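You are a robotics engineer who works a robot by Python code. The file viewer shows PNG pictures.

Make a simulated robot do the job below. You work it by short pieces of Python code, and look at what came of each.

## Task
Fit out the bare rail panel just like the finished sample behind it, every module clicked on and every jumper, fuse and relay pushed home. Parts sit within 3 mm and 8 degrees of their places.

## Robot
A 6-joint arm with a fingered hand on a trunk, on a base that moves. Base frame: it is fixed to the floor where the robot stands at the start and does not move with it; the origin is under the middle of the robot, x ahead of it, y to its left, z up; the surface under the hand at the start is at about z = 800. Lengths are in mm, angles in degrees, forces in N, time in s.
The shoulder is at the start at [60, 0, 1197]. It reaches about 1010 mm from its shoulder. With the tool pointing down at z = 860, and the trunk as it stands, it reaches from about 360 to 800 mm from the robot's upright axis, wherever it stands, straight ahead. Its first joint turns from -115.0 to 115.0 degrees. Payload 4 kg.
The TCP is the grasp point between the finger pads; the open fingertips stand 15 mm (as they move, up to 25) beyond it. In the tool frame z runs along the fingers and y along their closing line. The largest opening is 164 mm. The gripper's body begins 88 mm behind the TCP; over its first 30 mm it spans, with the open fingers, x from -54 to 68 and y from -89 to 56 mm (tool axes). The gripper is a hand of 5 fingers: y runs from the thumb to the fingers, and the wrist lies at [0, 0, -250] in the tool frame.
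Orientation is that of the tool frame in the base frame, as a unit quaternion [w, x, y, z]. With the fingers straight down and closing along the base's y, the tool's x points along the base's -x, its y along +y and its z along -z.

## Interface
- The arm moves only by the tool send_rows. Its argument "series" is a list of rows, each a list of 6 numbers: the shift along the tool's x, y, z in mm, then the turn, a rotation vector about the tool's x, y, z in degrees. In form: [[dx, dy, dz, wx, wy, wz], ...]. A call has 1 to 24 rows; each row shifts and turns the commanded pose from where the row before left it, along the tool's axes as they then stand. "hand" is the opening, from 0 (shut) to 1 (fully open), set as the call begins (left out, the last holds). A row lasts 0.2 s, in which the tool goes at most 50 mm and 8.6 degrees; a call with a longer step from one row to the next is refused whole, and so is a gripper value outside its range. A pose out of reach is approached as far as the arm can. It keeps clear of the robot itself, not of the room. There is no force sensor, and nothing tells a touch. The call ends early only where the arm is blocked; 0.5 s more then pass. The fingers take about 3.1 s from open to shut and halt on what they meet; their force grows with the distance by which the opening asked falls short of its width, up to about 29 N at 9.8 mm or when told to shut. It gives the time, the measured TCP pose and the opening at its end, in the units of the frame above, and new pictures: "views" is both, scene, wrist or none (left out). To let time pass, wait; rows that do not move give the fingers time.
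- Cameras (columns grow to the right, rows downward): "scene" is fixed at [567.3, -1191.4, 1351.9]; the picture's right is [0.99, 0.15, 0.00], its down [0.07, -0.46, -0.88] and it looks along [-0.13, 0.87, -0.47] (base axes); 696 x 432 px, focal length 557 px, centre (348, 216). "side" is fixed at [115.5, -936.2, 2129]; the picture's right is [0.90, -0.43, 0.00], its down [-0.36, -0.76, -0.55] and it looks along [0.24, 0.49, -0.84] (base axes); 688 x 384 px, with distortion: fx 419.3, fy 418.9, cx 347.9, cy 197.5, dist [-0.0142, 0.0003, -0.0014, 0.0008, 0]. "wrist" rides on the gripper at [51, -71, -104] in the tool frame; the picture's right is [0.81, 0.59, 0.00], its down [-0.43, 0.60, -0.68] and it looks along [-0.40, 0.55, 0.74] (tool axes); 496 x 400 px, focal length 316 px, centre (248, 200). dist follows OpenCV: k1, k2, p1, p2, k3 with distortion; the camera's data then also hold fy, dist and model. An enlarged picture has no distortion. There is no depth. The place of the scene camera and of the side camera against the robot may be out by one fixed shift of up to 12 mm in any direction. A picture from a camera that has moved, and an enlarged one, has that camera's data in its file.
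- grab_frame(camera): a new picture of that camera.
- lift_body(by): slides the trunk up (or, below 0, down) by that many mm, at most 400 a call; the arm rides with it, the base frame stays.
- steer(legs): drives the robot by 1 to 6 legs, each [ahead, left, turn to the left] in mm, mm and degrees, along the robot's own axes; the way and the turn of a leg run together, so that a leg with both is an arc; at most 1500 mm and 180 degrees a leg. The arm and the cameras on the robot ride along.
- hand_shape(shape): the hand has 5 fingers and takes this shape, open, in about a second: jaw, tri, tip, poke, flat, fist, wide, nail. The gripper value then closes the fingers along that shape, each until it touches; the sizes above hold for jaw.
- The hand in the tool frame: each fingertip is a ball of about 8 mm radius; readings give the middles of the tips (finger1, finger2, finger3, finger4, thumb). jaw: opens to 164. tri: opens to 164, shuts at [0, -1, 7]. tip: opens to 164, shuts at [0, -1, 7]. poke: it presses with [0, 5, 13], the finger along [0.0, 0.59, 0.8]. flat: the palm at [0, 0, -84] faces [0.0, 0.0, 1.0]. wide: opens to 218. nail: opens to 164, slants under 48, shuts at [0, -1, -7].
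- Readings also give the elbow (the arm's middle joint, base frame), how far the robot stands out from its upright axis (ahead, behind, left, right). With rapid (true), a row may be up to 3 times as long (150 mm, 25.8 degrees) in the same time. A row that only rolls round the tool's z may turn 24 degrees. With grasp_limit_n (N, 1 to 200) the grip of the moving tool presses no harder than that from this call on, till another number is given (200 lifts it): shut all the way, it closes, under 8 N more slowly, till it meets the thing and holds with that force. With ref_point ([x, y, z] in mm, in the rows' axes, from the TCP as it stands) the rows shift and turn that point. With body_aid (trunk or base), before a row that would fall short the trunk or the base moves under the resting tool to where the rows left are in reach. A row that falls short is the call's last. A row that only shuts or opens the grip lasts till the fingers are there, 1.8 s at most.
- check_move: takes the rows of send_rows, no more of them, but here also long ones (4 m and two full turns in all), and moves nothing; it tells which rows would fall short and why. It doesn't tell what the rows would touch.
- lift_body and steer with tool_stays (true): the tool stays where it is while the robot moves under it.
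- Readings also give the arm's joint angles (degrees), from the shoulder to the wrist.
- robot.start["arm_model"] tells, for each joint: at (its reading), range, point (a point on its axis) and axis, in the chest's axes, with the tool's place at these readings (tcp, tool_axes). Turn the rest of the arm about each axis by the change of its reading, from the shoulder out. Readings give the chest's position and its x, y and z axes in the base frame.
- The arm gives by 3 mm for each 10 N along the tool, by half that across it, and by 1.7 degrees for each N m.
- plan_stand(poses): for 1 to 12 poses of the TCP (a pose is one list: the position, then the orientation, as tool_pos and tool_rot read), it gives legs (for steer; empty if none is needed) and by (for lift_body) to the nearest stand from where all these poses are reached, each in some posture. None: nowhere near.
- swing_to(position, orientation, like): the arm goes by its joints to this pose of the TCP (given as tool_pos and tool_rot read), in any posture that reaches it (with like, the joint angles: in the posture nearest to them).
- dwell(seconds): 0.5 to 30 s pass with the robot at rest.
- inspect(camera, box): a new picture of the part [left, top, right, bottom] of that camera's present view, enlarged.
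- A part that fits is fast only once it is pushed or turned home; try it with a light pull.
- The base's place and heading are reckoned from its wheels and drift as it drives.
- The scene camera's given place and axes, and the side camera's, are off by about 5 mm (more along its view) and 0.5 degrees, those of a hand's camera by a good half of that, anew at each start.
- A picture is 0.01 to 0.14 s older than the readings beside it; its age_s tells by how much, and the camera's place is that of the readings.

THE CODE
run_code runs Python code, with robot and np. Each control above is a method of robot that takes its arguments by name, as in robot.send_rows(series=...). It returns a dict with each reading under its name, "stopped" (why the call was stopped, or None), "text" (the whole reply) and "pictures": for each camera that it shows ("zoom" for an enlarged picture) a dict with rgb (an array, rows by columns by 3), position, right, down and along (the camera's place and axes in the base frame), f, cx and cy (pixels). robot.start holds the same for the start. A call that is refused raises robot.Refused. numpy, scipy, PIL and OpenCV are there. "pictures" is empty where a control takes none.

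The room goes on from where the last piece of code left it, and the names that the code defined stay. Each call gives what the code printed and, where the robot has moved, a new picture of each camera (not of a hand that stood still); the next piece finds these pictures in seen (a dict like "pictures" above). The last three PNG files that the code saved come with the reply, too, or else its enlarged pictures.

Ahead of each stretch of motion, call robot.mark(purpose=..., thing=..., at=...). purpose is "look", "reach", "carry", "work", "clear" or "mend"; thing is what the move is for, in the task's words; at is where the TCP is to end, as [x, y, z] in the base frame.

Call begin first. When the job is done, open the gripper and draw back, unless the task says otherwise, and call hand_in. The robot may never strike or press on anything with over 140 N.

Request:
begin()

```text
The code runs in /workdir/runs/start0.
time: 0.0
tool_pos: [518.5, -18.0, 1045.8]
tool_rot: [-0.001, 0.0, 1.0, 0.0]
grip_width: 164.0
shape: jaw
fingertips: [[85.2, -28.7, 7.1], [52.7, 73.2, 6.6], [-53.2, 73.1, 7.1], [-85.2, -28.2, 6.8], [-0.4, -90.5, 7.2]]
joint angles: [2.4, 14.3, 0.0, 116.1, 0.0, 49.6, -92.4]
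elbow: [186.0, -3.8, 1530.8]
trunk travel left (down, up): [-725.0, 265.0]
robot x, y, heading: [0.0, -3.4, 0.0]
stands out: [616.0, 308.0, 308.0, 308.0]
chest position: [1.7, 2.2, 1196.7]
chest axes: [[1.0, 0.0, -0.0012], [0.0, 1.0, -0.0008], [0.0012, 0.0008, 1.0]]
at 0 s; pictures: scene, wrist, side
```

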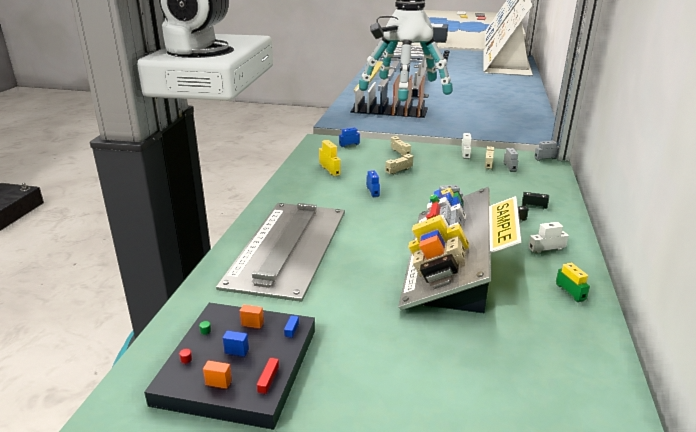

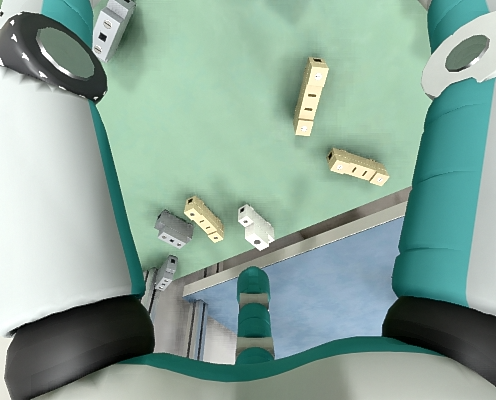

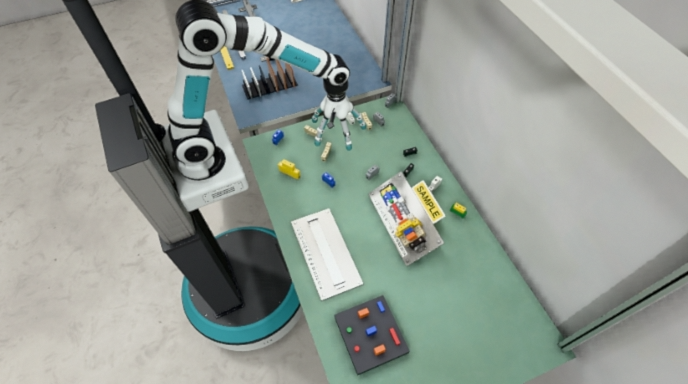

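```python
print(robot.start.keys())
print(robot.start['arm_model'])
print(robot.start['text'])
from PIL import Image
import cv2
def save(p,name):
    Image.fromarray(p['rgb']).save(name)
r=robot.inspect(camera='scene',box=[390,175,530,320])
print(r.keys()); print(r['text'])
p=r['pictures']['zoom']; print({k:(v if k!='rgb' else v.shape) for k,v in p.items()})
save(p,'a.png')
r=robot.inspect(camera='side',box=[360,165,460,270]); save(r['pictures']['zoom'],'b.png')
```

```text
dict_keys(['stopped', 'text', 'time', 'tool_pos', 'tool_rot', 'grip_width', 'shape', 'fingertips', 'joint angles', 'elbow', 'trunk travel left (down, up)', 'robot x, y, heading', 'stands out', 'chest position', 'chest axes', 'pictures', 'arm_model'])
{'at': [2.41, 14.33, 0.0, 116.07, -0.01, 49.6, -92.41], 'range': [[-112.0, 112.0], [-18.0, 155.0], [0.0, 0.0], [2.0, 147.0], [-164.0, 164.0], [-81.0, 81.0], [-172.0, 172.0]], 'point': [[58.7, -0.8, -99.6], [58.6, -0.9, 0.4], [84.6, -2.1, 103.0], [183.2, -6.4, 332.7], [306.9, -11.6, 278.6], [516.2, -20.3, 100.7], [516.3, -20.2, 30.7]], 'axis': [[0.0012, 0.0008, -1.0], [0.0421, 0.9991, 0.0008], [0.0, 0.0, 0.0], [0.0421, 0.9991, 0.0008], [0.7616, -0.0316, -0.6472], [0.0421, 0.9991, 0.0007], [0.0011, 0.0007, -1.0]], 'slides': [False, False, False, False, False, False, False], 'tcp': [516.5, -20.1, -149.3], 'tool_axes': [[-1.0, -0.0001, -0.0011], [-0.0001, 1.0, 0.0007], [0.0011, 0.0007, -1.0]]}
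time: 0.0
tool_pos: [518.5, -18.0, 1045.8]
tool_rot: [-0.001, 0.0, 1.0, 0.0]
grip_width: 164.0
shape: jaw
fingertips: [[85.2, -28.7, 7.1], [52.7, 73.2, 6.6], [-53.2, 73.1, 7.1], [-85.2, -28.2, 6.8], [-0.4, -90.5, 7.2]]
joint angles: [2.4, 14.3, 0.0, 116.1, 0.0, 49.6, -92.4]
elbow: [186.0, -3.8, 1530.8]
trunk travel left (down, up): [-725.0, 265.0]
robot x, y, heading: [0.0, -3.4, 0.0]
stands out: [616.0, 308.0, 308.0, 308.0]
chest position: [1.7, 2.2, 1196.7]
chest axes: [[1.0, 0.0, -0.0012], [0.0, 1.0, -0.0008], [0.0012, 0.0008, 1.0]]
dict_keys(['stopped', 'text', '2.98 times; it has an f, cx and cy of its own', 'pictures'])
2.98 times; it has an f, cx and cy of its own
{'position': array([  567.3, -1191.4,  1351.9]), 'right': array([0.989, 0.148, 0.   ]), 'down': array([ 0.0693, -0.4627, -0.8838]), 'along': array([-0.1308,  0.8741, -0.4678]), 'f': 1658.8, 'cx': 14.3, 'cy': 122.2, 'age_s': 0.038, 'rgb': (432, 696, 3)}
at 0 s; pictures: a.png, b.png
```

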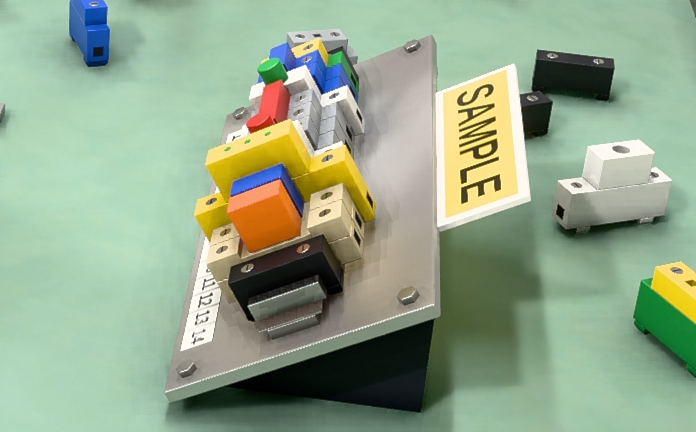

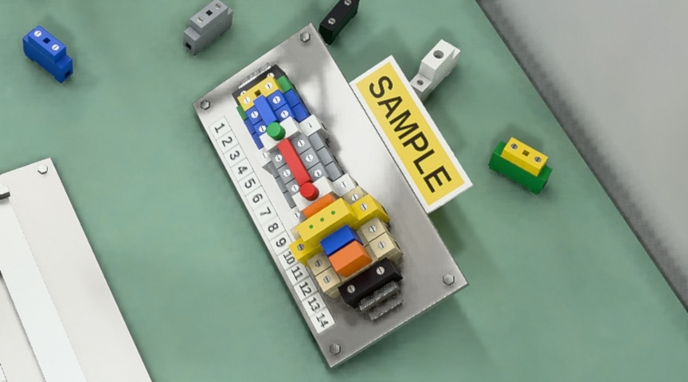

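```python
def zoom(cam,box,name,sc=1):
    r=robot.inspect(camera=cam,box=box)
    p=r['pictures']['zoom']
    im=Image.fromarray(p['rgb'])
    if sc!=1: im=im.resize((int(im.width*sc),int(im.height*sc)),Image.LANCZOS)
    im.save(name)
    print(name,{k:(np.round(v,4).tolist() if k!='rgb' else v.shape) for k,v in p.items()})
    return p
z1=zoom('side',[372,175,432,225],'a.png',2)
z2=zoom('side',[380,205,440,260],'b.png',2)
z3=zoom('side',[280,200,380,305],'c.png',2)
```

```text
a.png {'position': [115.5, -936.2, 2129.0], 'right': [0.9018, -0.4322, 0.0], 'down': [-0.3619, -0.7553, -0.5464], 'along': [0.2361, 0.4928, -0.8375], 'f': 3196.8, 'cx': -68.7, 'cy': 171.8, 'age_s': 0.031, 'rgb': (382, 688, 3)}
b.png {'position': [115.5, -936.2, 2129.0], 'right': [0.9018, -0.4322, 0.0], 'down': [-0.3619, -0.7553, -0.5464], 'along': [0.2361, 0.4928, -0.8375], 'f': 2905.4, 'cx': -86.8, 'cy': -52.4, 'age_s': 0.031, 'rgb': (382, 688, 3)}
c.png {'position': [115.5, -936.2, 2129.0], 'right': [0.9018, -0.4322, 0.0], 'down': [-0.3619, -0.7553, -0.5464], 'along': [0.2361, 0.4928, -0.8375], 'f': 1520.8, 'cx': 409.1, 'cy': -9.3, 'age_s': 0.031, 'rgb': (382, 688, 3)}
at 0 s; pictures: a.png, b.png, c.png
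```

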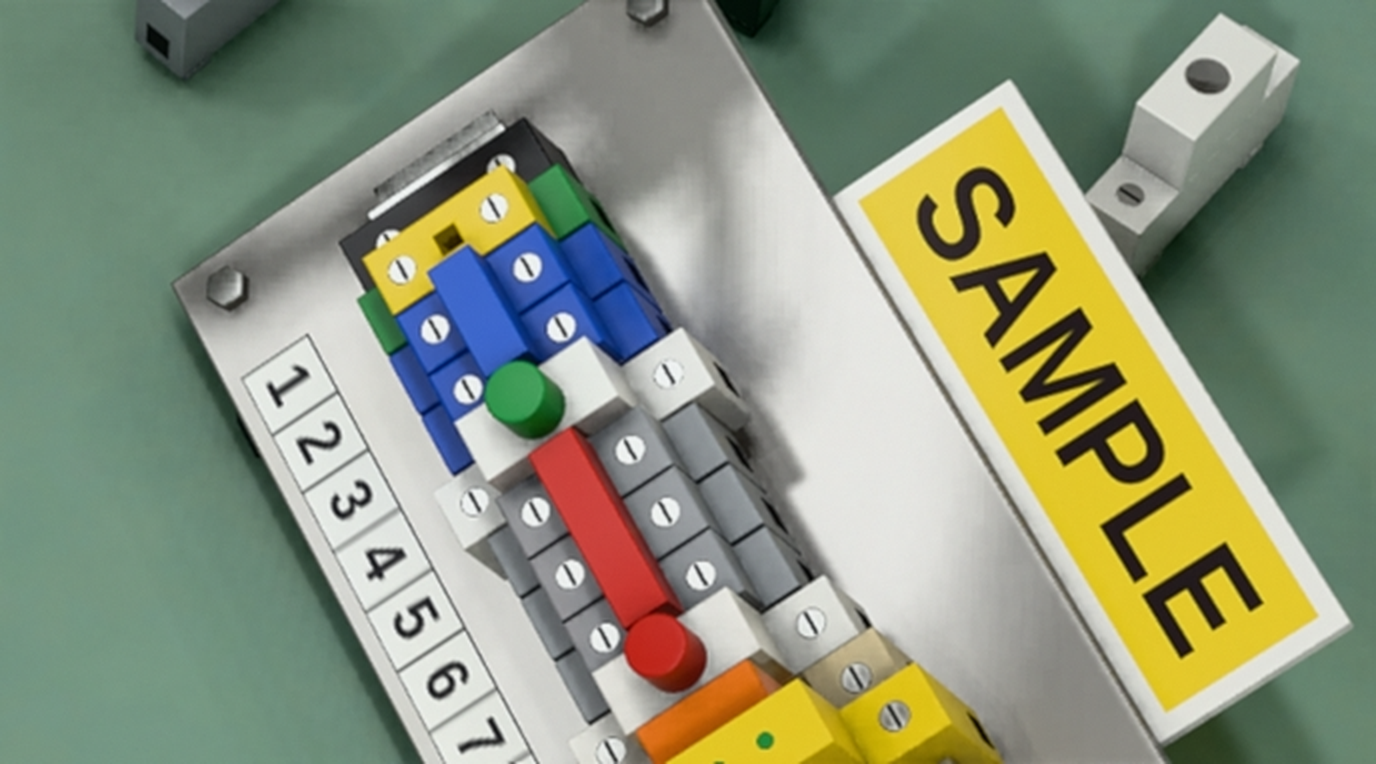

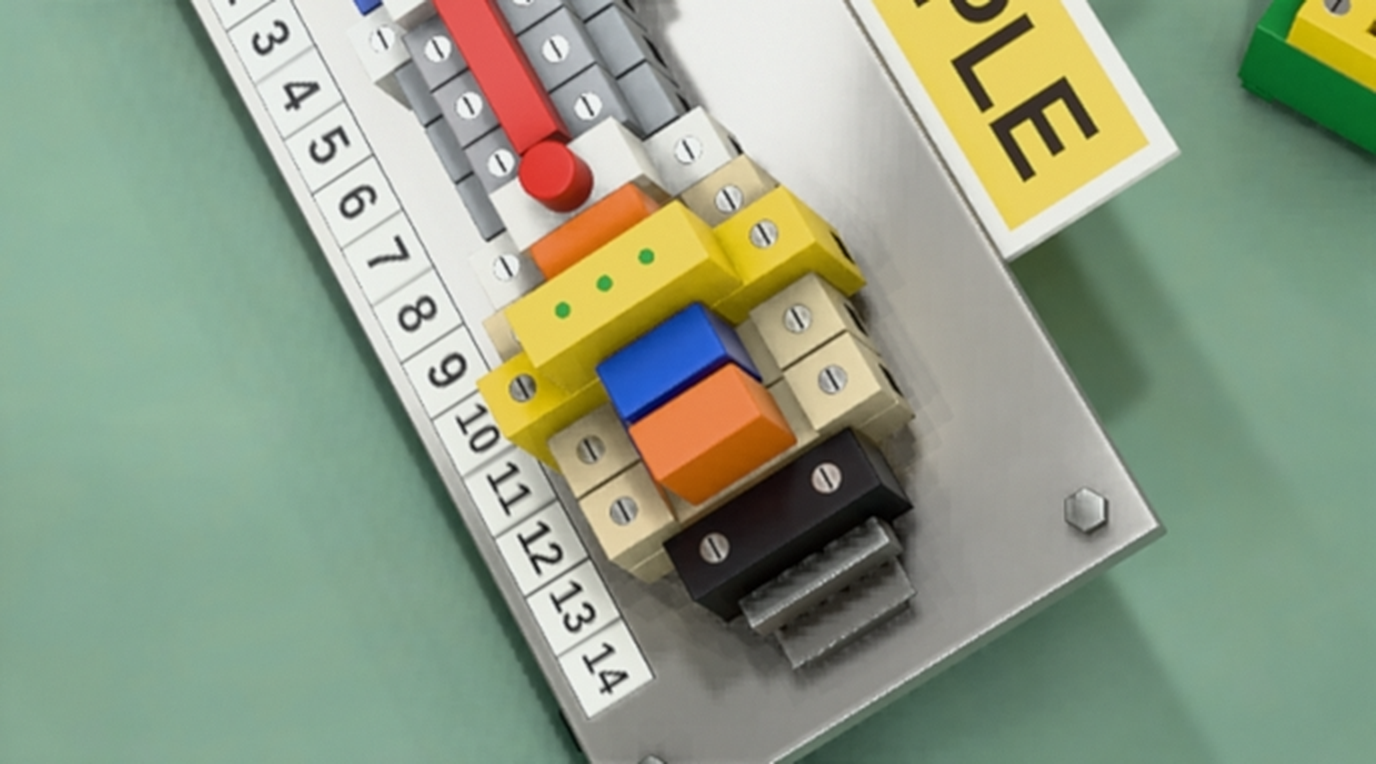

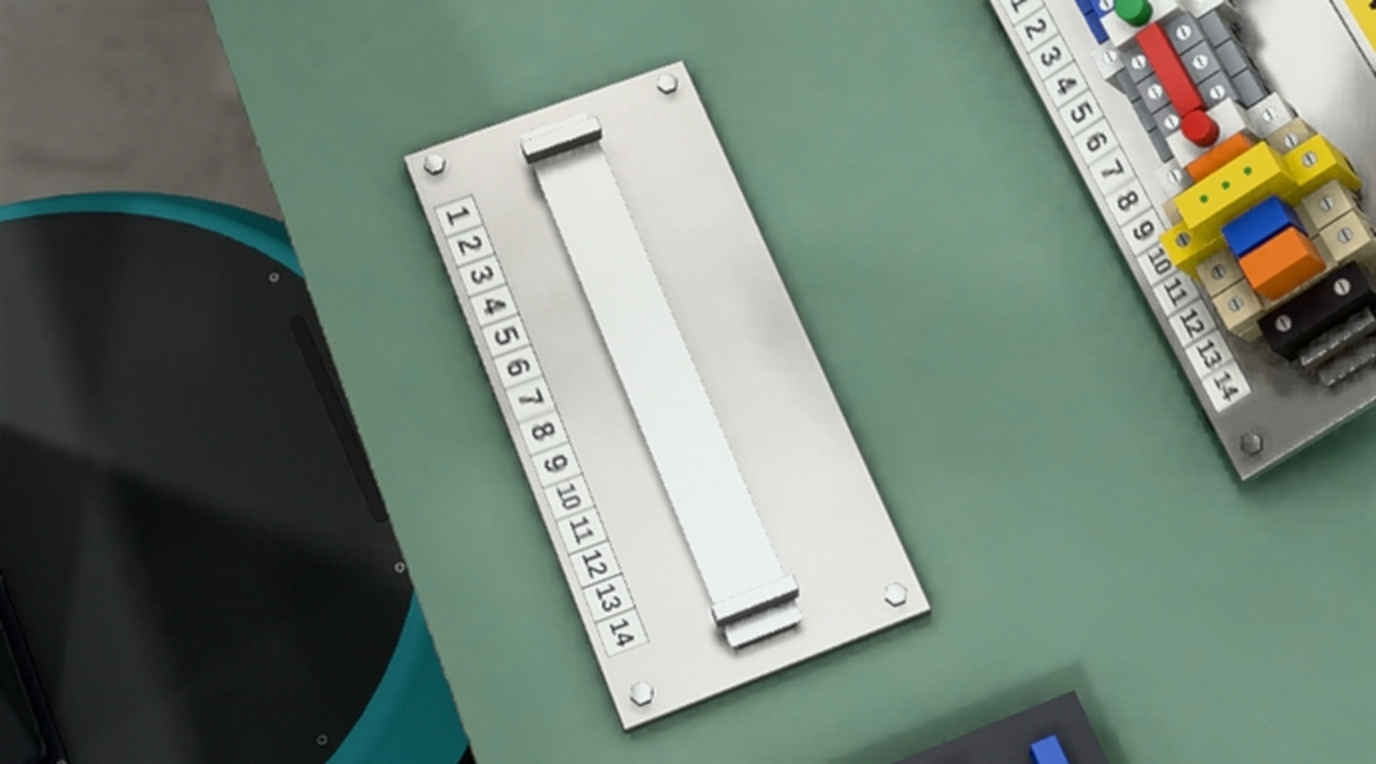

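```python
z1=zoom('side',[260,110,360,195],'a.png',2)
z2=zoom('side',[345,85,425,190],'b.png',2)
z3=zoom('side',[325,290,420,380],'c.png',2)
```

```text
a.png {'position': [115.5, -936.2, 2129.0], 'right': [0.9018, -0.4322, 0.0], 'down': [-0.3619, -0.7553, -0.5464], 'along': [0.2361, 0.4928, -0.8375], 'f': 1883.5, 'cx': 514.5, 'cy': 393.4, 'age_s': 0.031, 'rgb': (382, 688, 3)}
b.png {'position': [115.5, -936.2, 2129.0], 'right': [0.9018, -0.4322, 0.0], 'down': [-0.3619, -0.7553, -0.5464], 'along': [0.2361, 0.4928, -0.8375], 'f': 1524.5, 'cx': 209.0, 'cy': 409.3, 'age_s': 0.031, 'rgb': (382, 688, 3)}
c.png {'position': [115.5, -936.2, 2129.0], 'right': [0.9018, -0.4322, 0.0], 'down': [-0.3619, -0.7553, -0.5464], 'along': [0.2361, 0.4928, -0.8375], 'f': 1763.6, 'cx': 240.2, 'cy': -390.0, 'age_s': 0.031, 'rgb': (382, 688, 3)}
at 0 s; pictures: a.png, b.png, c.png
```

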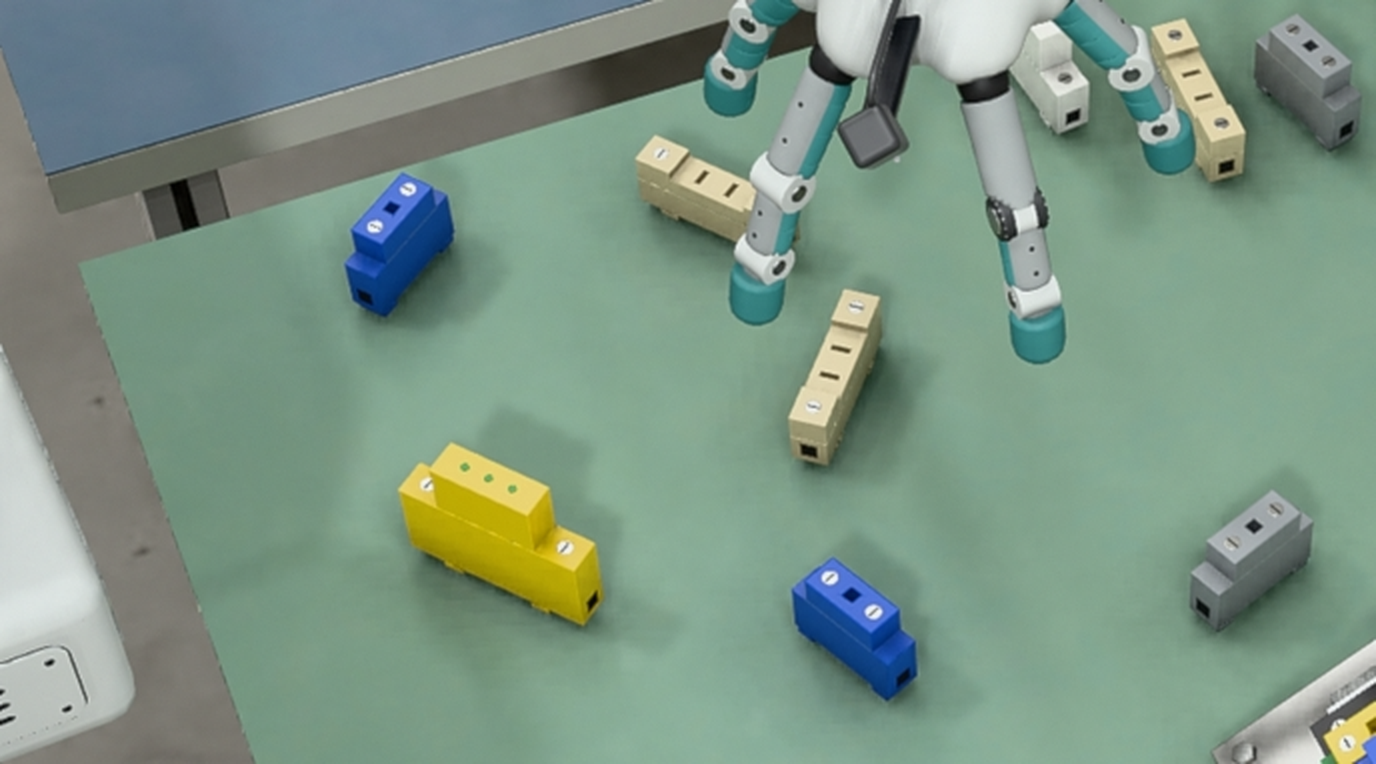

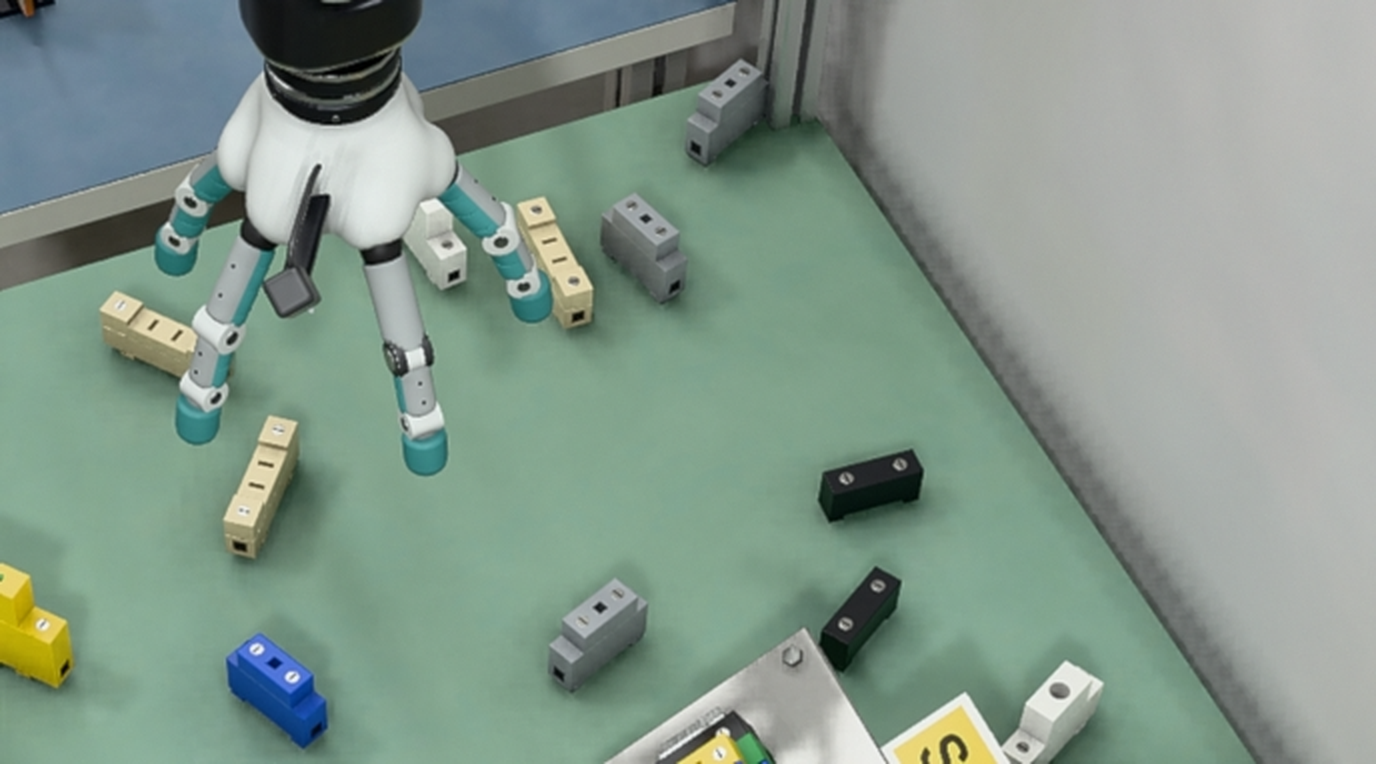

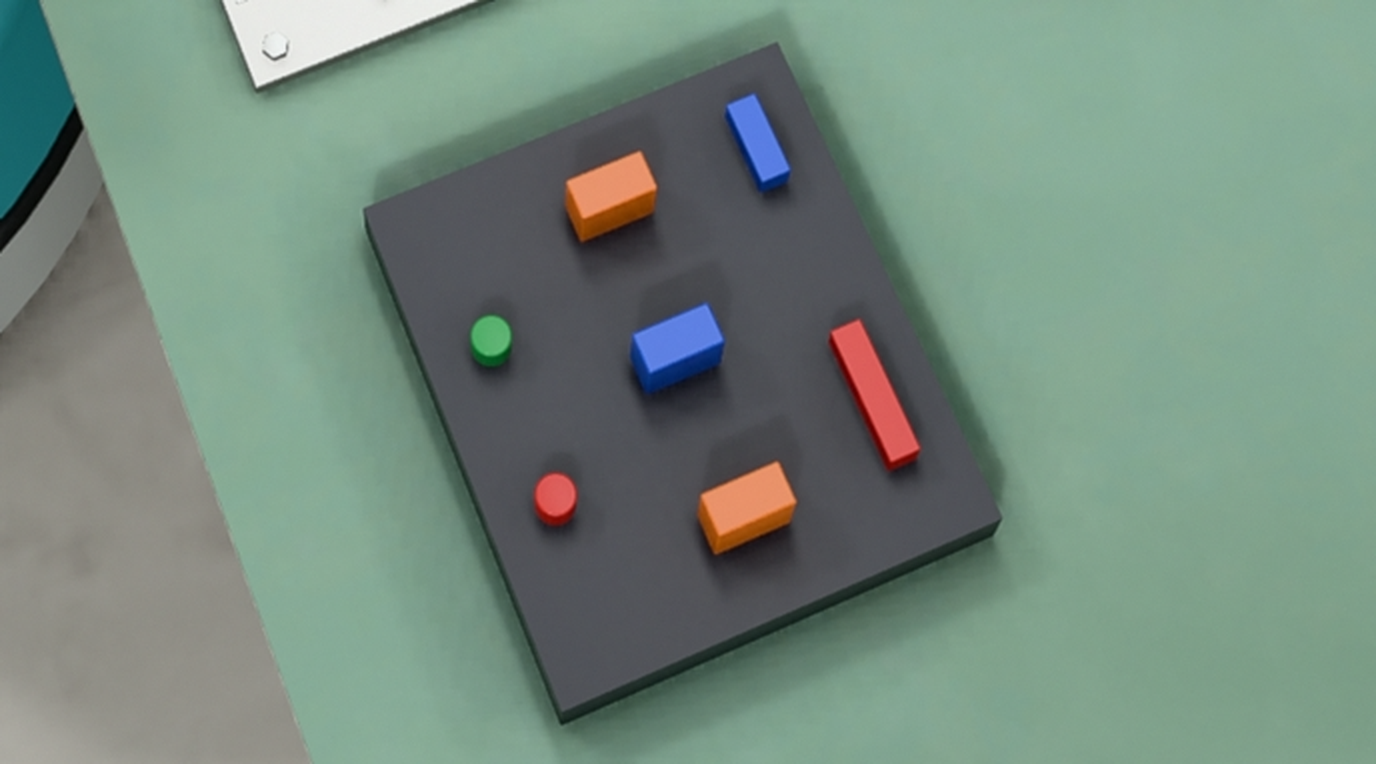

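```python
z1=zoom('scene',[305,118,425,203],'a.png',2)
z2=zoom('scene',[445,120,565,195],'b.png',2)
z3=zoom('scene',[490,180,610,310],'c.png',2)
```

```text
a.png {'position': [567.3, -1191.4, 1351.9], 'right': [0.989, 0.148, 0.0], 'down': [0.0693, -0.4627, -0.8838], 'along': [-0.1308, 0.8741, -0.4678], 'f': 2829.6, 'cx': 261.6, 'cy': 498.1, 'age_s': 0.038, 'rgb': (432, 696, 3)}
b.png {'position': [567.3, -1191.4, 1351.9], 'right': [0.989, 0.148, 0.0], 'down': [0.0693, -0.4627, -0.8838], 'along': [-0.1308, 0.8741, -0.4678], 'f': 3206.9, 'cx': -556.3, 'cy': 553.0, 'age_s': 0.038, 'rgb': (432, 696, 3)}
c.png {'position': [567.3, -1191.4, 1351.9], 'right': [0.989, 0.148, 0.0], 'down': [0.0693, -0.4627, -0.8838], 'along': [-0.1308, 0.8741, -0.4678], 'f': 1850.1, 'cx': -323.3, 'cy': 119.6, 'age_s': 0.038, 'rgb': (432, 696, 3)}
at 0 s; pictures: a.png, b.png, c.png
```

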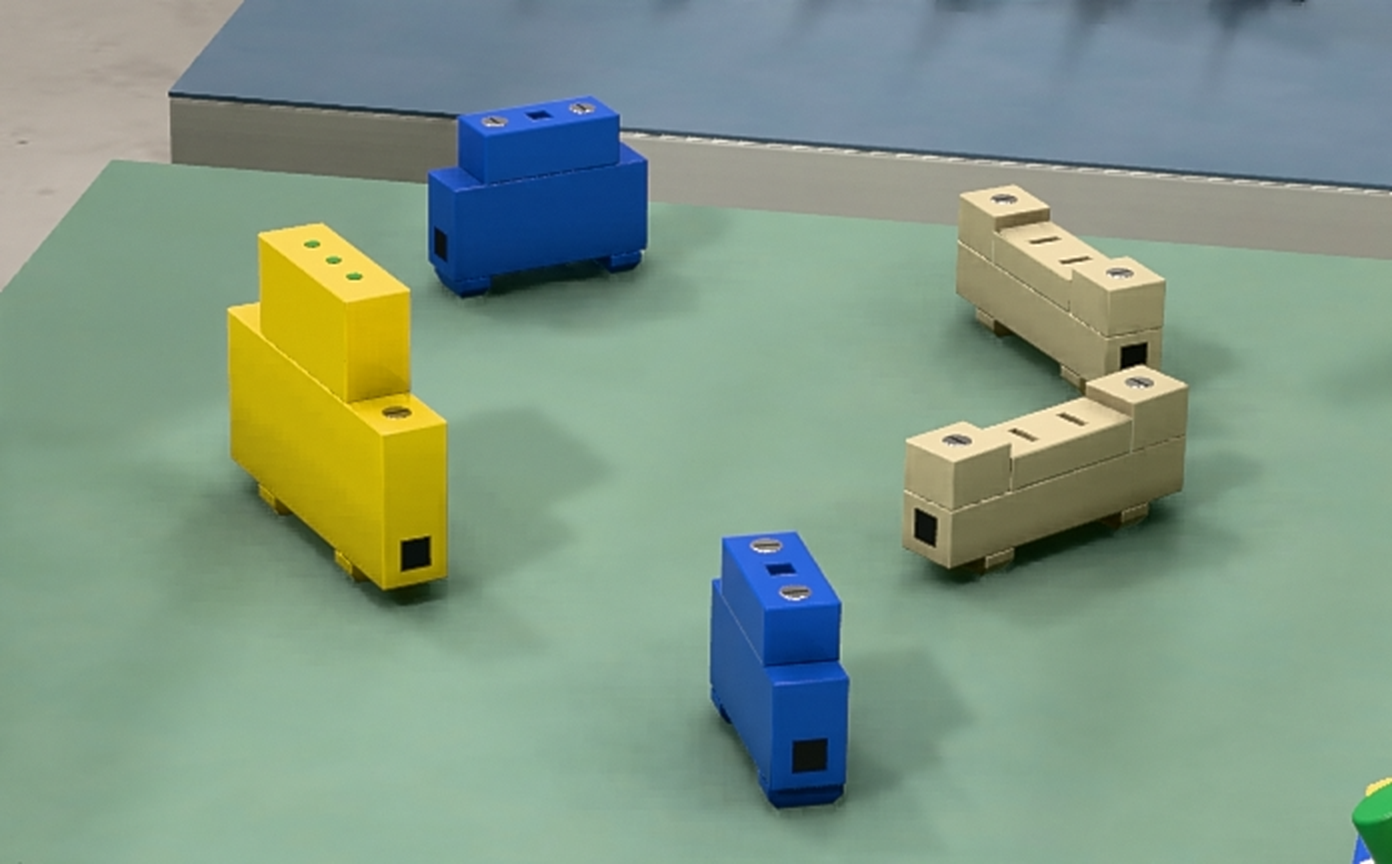

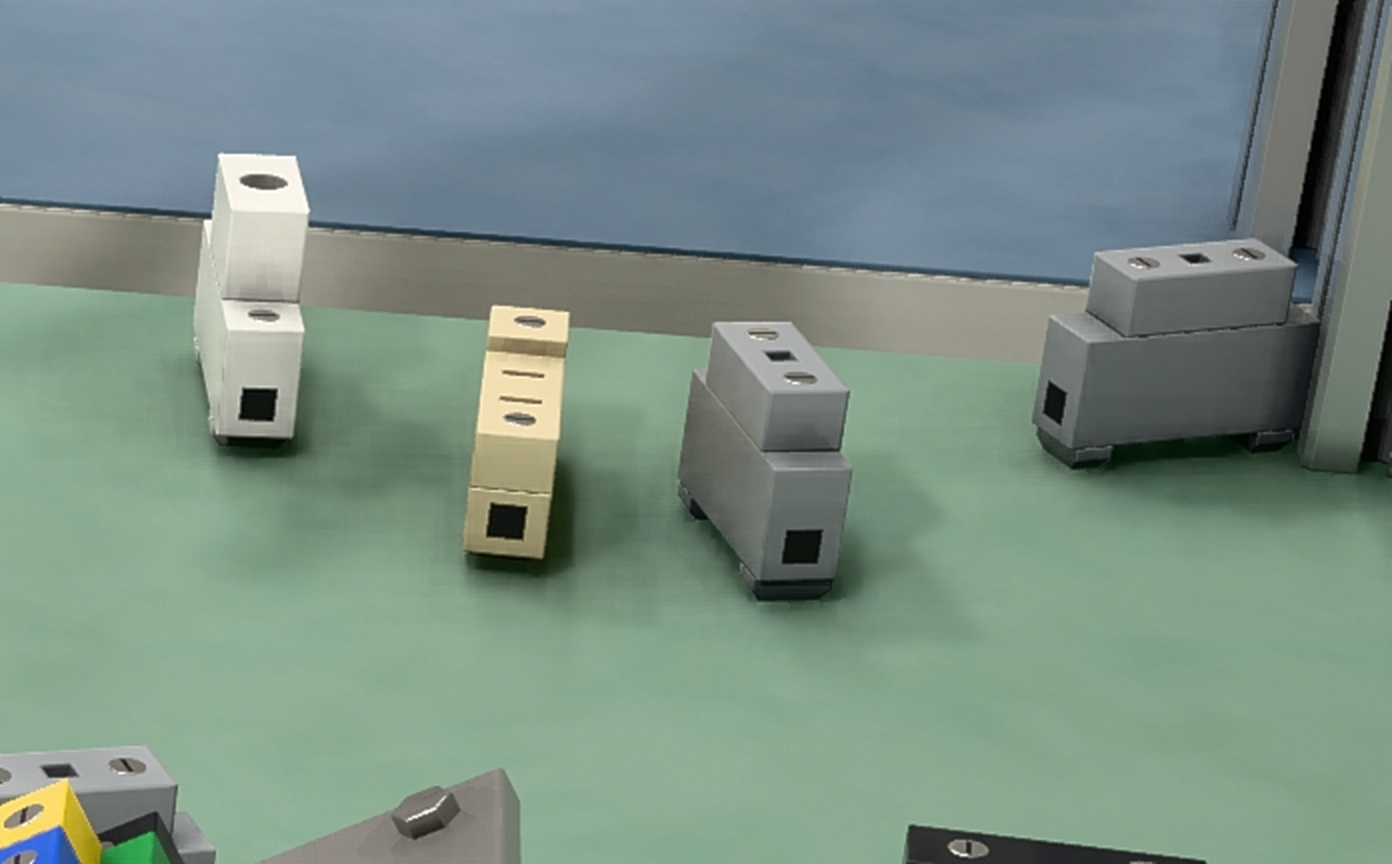

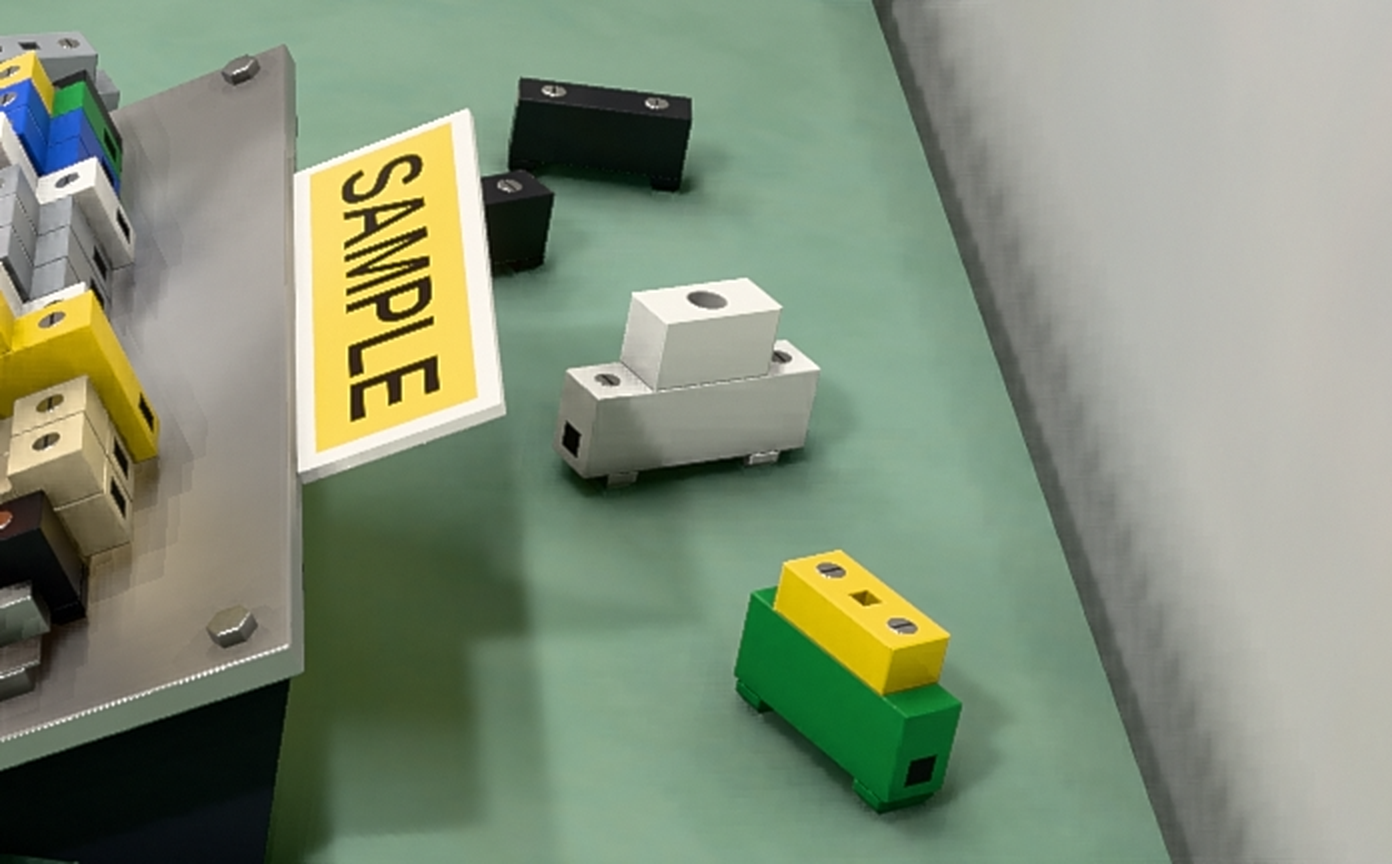

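```python
z1=zoom('scene',[210,195,350,305],'a.png',2)
z2=zoom('scene',[235,255,305,300],'b.png',2)
z3=zoom('scene',[140,295,325,432],'c.png',2)
```

```text
a.png {'position': [567.3, -1191.4, 1351.9], 'right': [0.989, 0.148, 0.0], 'down': [0.0693, -0.4627, -0.8838], 'along': [-0.1308, 0.8741, -0.4678], 'f': 2186.5, 'cx': 615.1, 'cy': 82.5, 'age_s': 0.038, 'rgb': (432, 696, 3)}
b.png {'position': [567.3, -1191.4, 1351.9], 'right': [0.989, 0.148, 0.0], 'down': [0.0693, -0.4627, -0.8838], 'along': [-0.1308, 0.8741, -0.4678], 'f': 5344.9, 'cx': 1096.8, 'cy': -374.4, 'age_s': 0.038, 'rgb': (432, 696, 3)}
c.png {'position': [567.3, -1191.4, 1351.9], 'right': [0.989, 0.148, 0.0], 'down': [0.0693, -0.4627, -0.8838], 'along': [-0.1308, 0.8741, -0.4678], 'f': 1755.6, 'cx': 712.2, 'cy': -249.1, 'age_s': 0.038, 'rgb': (432, 696, 3)}
at 0 s; pictures: a.png, b.png, c.png
```

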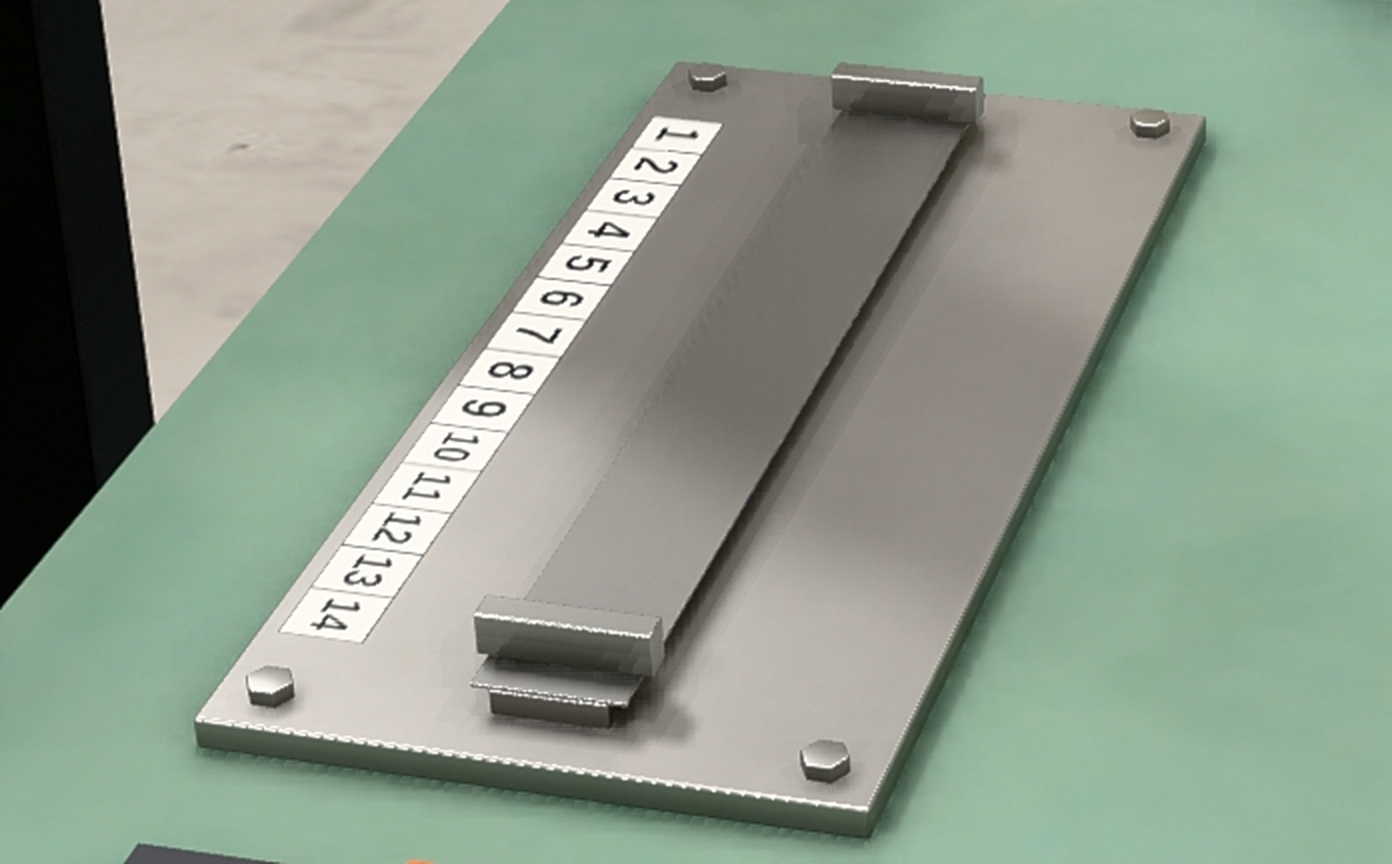

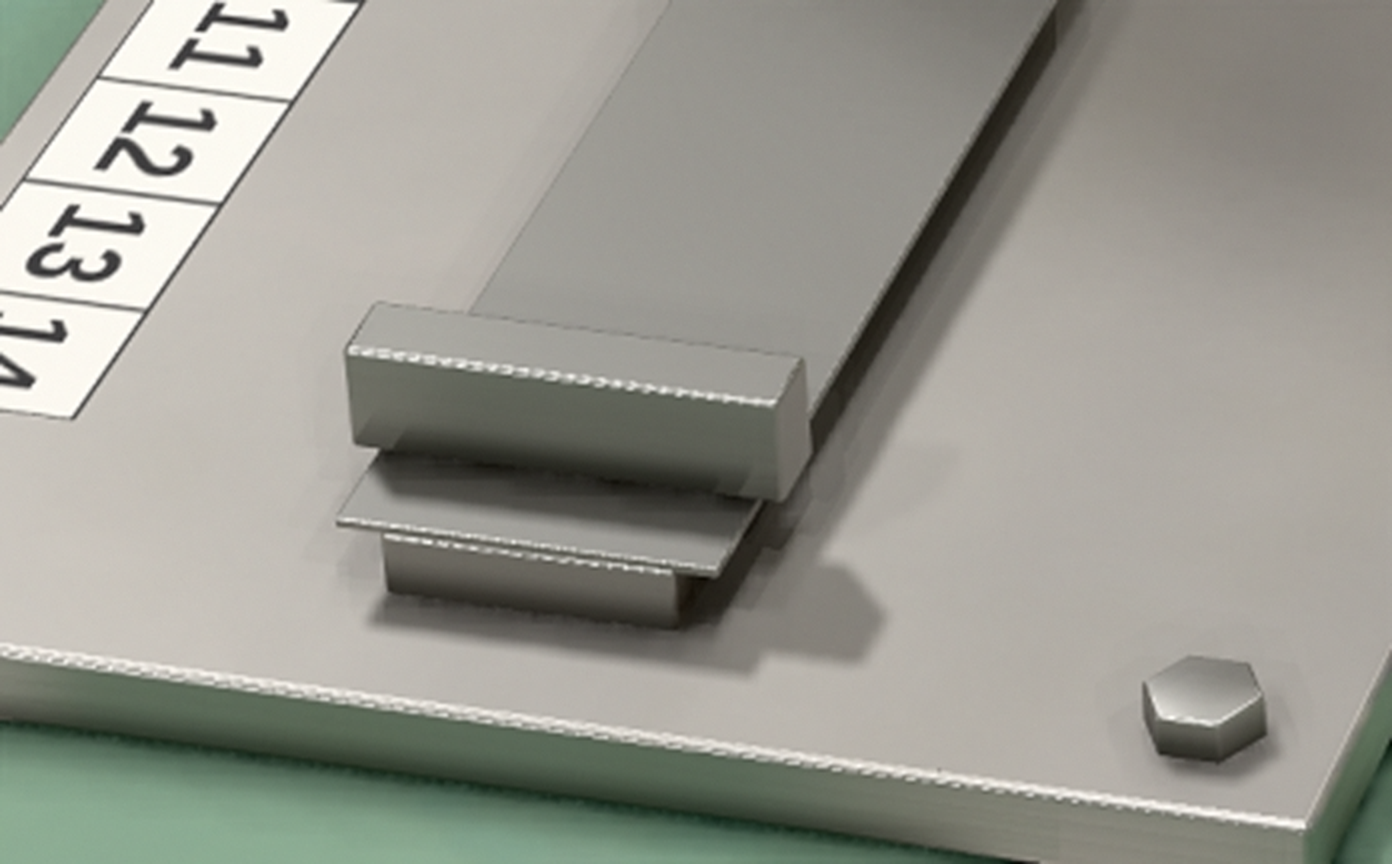

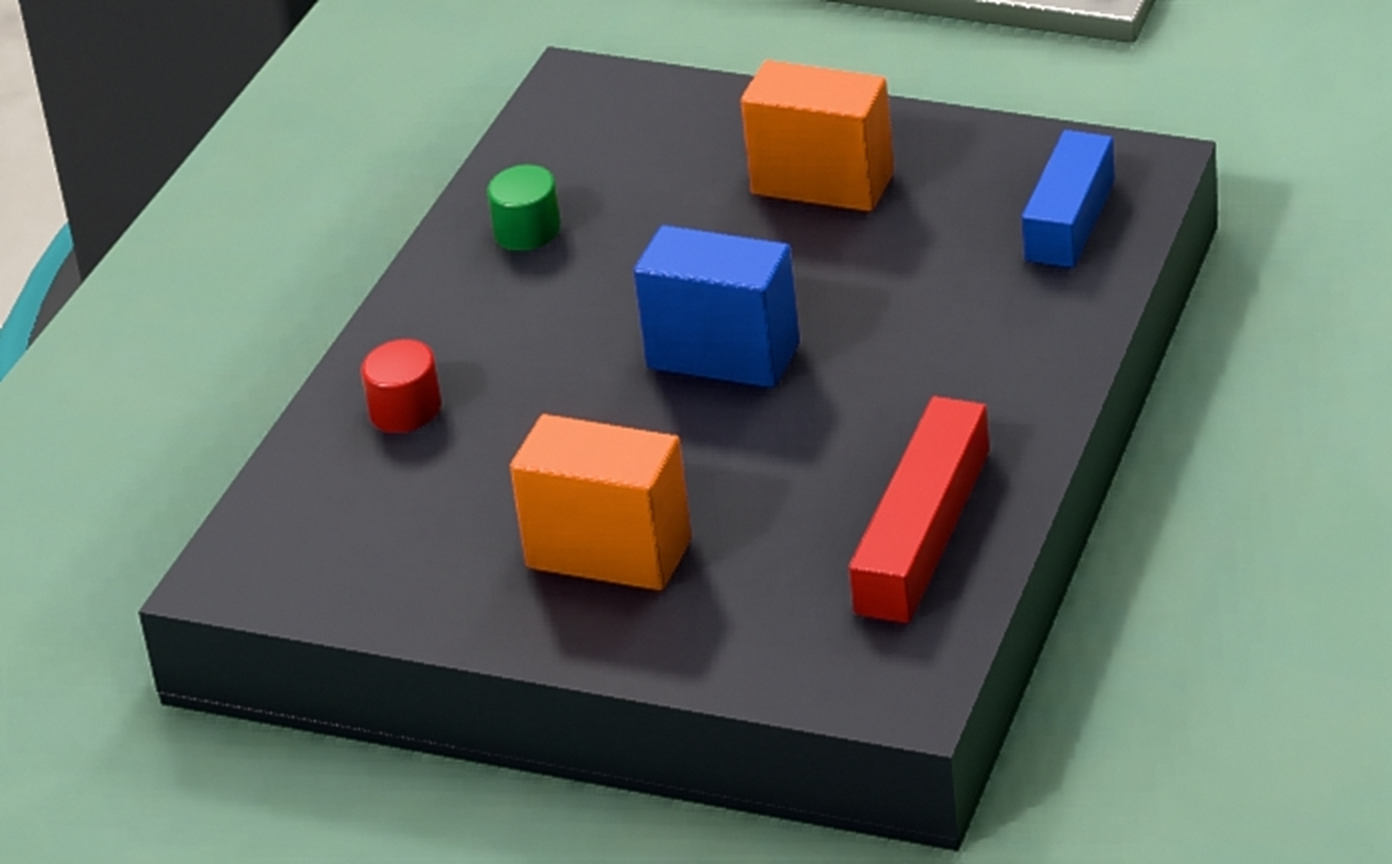

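```python
from scipy.spatial.transform import Rotation as Rot
from scipy.optimize import least_squares
np.set_printoptions(precision=2,suppress=True,linewidth=160)
S0=robot.start
CAM0={}
for c in ['scene','side']:
    p=S0['pictures'][c]
    R=np.array([p['right'],p['down'],p['along']]); U,_,Vt=np.linalg.svd(R); R=U@Vt
    CAM0[c]=(np.array(p['position'],float),R)
print({k:(v if k!='rgb' else v.shape) for k,v in S0['pictures']['wrist'].items()})
CAM={k:(v[0].copy(),v[1].copy()) for k,v in CAM0.items()}
def nrm(z,u,v,sc=2): return np.array([((u+.5)/sc-z[1])/z[0],((v+.5)/sc-z[2])/z[0]])
def ray(c,n):
    d=CAM[c][1].T@np.array([n[0],n[1],1.]); return CAM[c][0],d/np.linalg.norm(d)
def tri(rays):
    A=np.zeros((3,3));b=np.zeros(3)
    for o,d in rays:
        M=np.eye(3)-np.outer(d,d);A+=M;b+=M@o
    X=np.linalg.solve(A,b)
    return X,[np.linalg.norm(np.cross(X-o,d)) for o,d in rays]
def onz(r,z): o,d=r; return o+d*(z-o[2])/d[2]
sA=(1883.5,514.5,393.4); sB=(1524.5,209.0,409.3); sC=(1763.6,240.2,-390.0); sP=(1520.8,409.1,-9.3)
cA=(2829.6,261.6,498.1); cB=(3206.9,-556.3,553.0); cC=(1850.1,-323.3,119.6); cP=(2186.5,615.1,82.5); cT=(1755.6,712.2,-249.1)
M={
'blue1a':((sA,408,189),(cA,582,107)),'blue1b':((sA,375,227),(cA,494,121)),
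'beige1a':((sA,661,153),(cA,1004,199)),
'beige2a':((sA,856,307),(cA,1139,383)),'beige2b':((sA,813,406),(cA,957,440)),
'yel_s':((sA,565,547),(cA,396,412)),'yel1':((sA,465,467),(cA,312,244)),'yel3':((sA,512,489),(cA,354,276)),
'blue2a':((sA,830,578),(cA,766,545)),'blue2b':((sA,873,612),(cA,795,592)),
'grey1a':((sA,1276,509),(cB,127,766)),
'grey2a':((sA,1294,30),(cB,762,334)),'grey2b':((sA,1327,62),(cB,800,378)),
'beige3a':((sA,1174,35),(cB,530,321)),'beige3b':((sA,1221,124),(cB,519,419)),
'white1s':((sA,1065,78),(cB,263,315)),
'tablec':((sA,80,263),(cA,111,160)),
'grey3a':((sB,743,69),(cB,1248,254)),'grey3b':((sB,717,97),(cB,1142,262)),
'black1a':((sB,846,479),(cC,553,91)),'black1b':((sB,900,465),(cC,656,103)),
'black2a':((sB,878,586),(cC,510,185)),
'white2h':((sB,1060,690),(cC,707,299)),'white2s':((sB,1022,747),(cC,608,379)),
'pFL':((sP,404,157),(cP,677,62)),'pFR':((sP,683,61),(cP,1205,116)),'pNL':((sP,625,728),(cP,195,720)),'pNR':((sP,930,606),(cP,869,809)),
'boltFL':((sP,434,162),(cP,707,73)),'boltFR':((sP,667,82),(cP,1150,119)),'boltNL':((sP,641,692),(cP,269,679)),'boltNR':((sP,895,593),(cP,825,753)),
'lab1L':((sP,435,207),(cP,655,117)),'lab1R':((sP,471,194),(cP,722,123)),'lab14L':((sP,609,656),(cP,279,632)),'lab14R':((sP,648,641),(cP,363,642)),
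'tFL':((sC,364,209),(cT,548,46)),'tFR':((sC,777,43),(cT,1215,142)),'tNL':((sC,561,711),(cT,140,611)),'tNR':((sC,1001,518),(cT,952,757)),
'fg':((sC,491,334),(cT,522,184)),'fr':((sC,555,493),(cT,398,360)),
}
OBS={k:{'side':nrm(*a),'scene':nrm(*b)} for k,(a,b) in M.items()}
for k,o in OBS.items():
    X,e=tri([ray(c,n) for c,n in o.items()]); print(k,X,np.round(e[0]*2,1))
z=zoom('scene',[350,0,470,120],'a.png',2)
z=zoom('side',[300,90,380,160],'b.png',2)
Image.fromarray(S0['pictures']['wrist']['rgb']).resize((992,800),Image.LANCZOS).save('c.png')
```

```text
{'position': array([ 467.7,  -89.4, 1151.1]), 'right': array([-0.81,  0.59,  0.  ]), 'down': array([0.43, 0.6 , 0.68]), 'along': array([ 0.4 ,  0.55, -0.74]), 'f': 316.3, 'cx': 248.0, 'cy': 200.0, 'age_s': 0.047, 'rgb': (400, 496, 3)}
blue1a [366.18 224.83 857.75] 11.0
blue1b [344.93 209.85 857.91] 11.1
beige1a [480.13 206.23 845.21] 9.6
beige2a [522.24  83.37 845.3 ] 8.1
beige2b [482.1   39.85 845.82] 8.0
yel_s [354.29   6.66 858.22] 9.1
yel1 [327.69  45.05 883.53] 9.8
yel3 [341.18  25.68 883.53] 9.7
blue2a [447.74 -56.79 858.23] 7.9
blue2b [456.72 -80.4  857.96] 7.7
grey1a [ 631.59 -105.99  857.72] 5.0
grey2a [769.86 138.73 856.26] 5.8
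grey2b [774.86 114.84 855.65] 6.5
beige3a [724.62 170.77 844.19] 7.2
beige3b [718.13 110.62 844.72] 6.5
white1s [667.12 169.43 842.84] 7.2
tablec [223.35 288.6  813.06] 11.9
grey3a [882.41 211.04 854.08] 5.3
grey3b [856.49 195.34 856.31] 6.4
black1a [787.11 -78.54 839.13] 3.9
black1b [818.39 -82.95 839.3 ] 3.5
black2a [ 765.11 -150.06  839.92] 3.5
white2h [ 800.73 -263.81  865.74] 1.3
white2s [ 776.06 -274.37  844.35] 2.0
pFL [ 258.89 -169.36  821.66] 9.7
pFR [ 405.63 -179.07  821.84] 7.9
pNL [ 240.02 -483.69  822.89] 8.4
pNR [ 386.37 -492.33  823.08] 6.1
boltFL [ 270.59 -180.5   824.89] 9.1
boltFR [ 392.59 -188.62  824.85] 7.8
boltNL [ 252.71 -473.19  827.28] 8.6
boltNR [ 374.42 -481.16  827.43] 7.0
lab1L [ 262.03 -202.7   822.27] 9.3
lab1R [ 280.56 -203.81  822.53] 9.0
lab14L [ 246.73 -450.52  823.49] 8.1
lab14R [ 265.55 -451.5   823.35] 8.6
tFL [ 255.36 -550.03  841.89] 8.7
tFR [ 421.67 -561.16  842.09] 5.9
tNL [ 243.83 -736.12  842.67] 9.3
tNR [ 410.26 -747.63  843.96] 6.3
fg [ 275.94 -614.64  854.39] 8.1
fr [ 272.18 -673.81  855.2 ] 8.4
a.png {'position': [567.3, -1191.4, 1351.9], 'right': [0.989, 0.148, 0.0], 'down': [0.0693, -0.4627, -0.8838], 'along': [-0.1308, 0.8741, -0.4678], 'f': 2004.3, 'cx': 124.8, 'cy': 777.6, 'age_s': 0.038, 'rgb': (432, 696, 3)}
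b.png {'position': [115.5, -936.2, 2129.0], 'right': [0.9018, -0.4322, 0.0], 'down': [-0.3619, -0.7553, -0.5464], 'along': [0.2361, 0.4928, -0.8375], 'f': 2286.7, 'cx': 387.1, 'cy': 586.9, 'age_s': 0.031, 'rgb': (382, 688, 3)}
at 0 s; pictures: a.png, b.png, c.png
```

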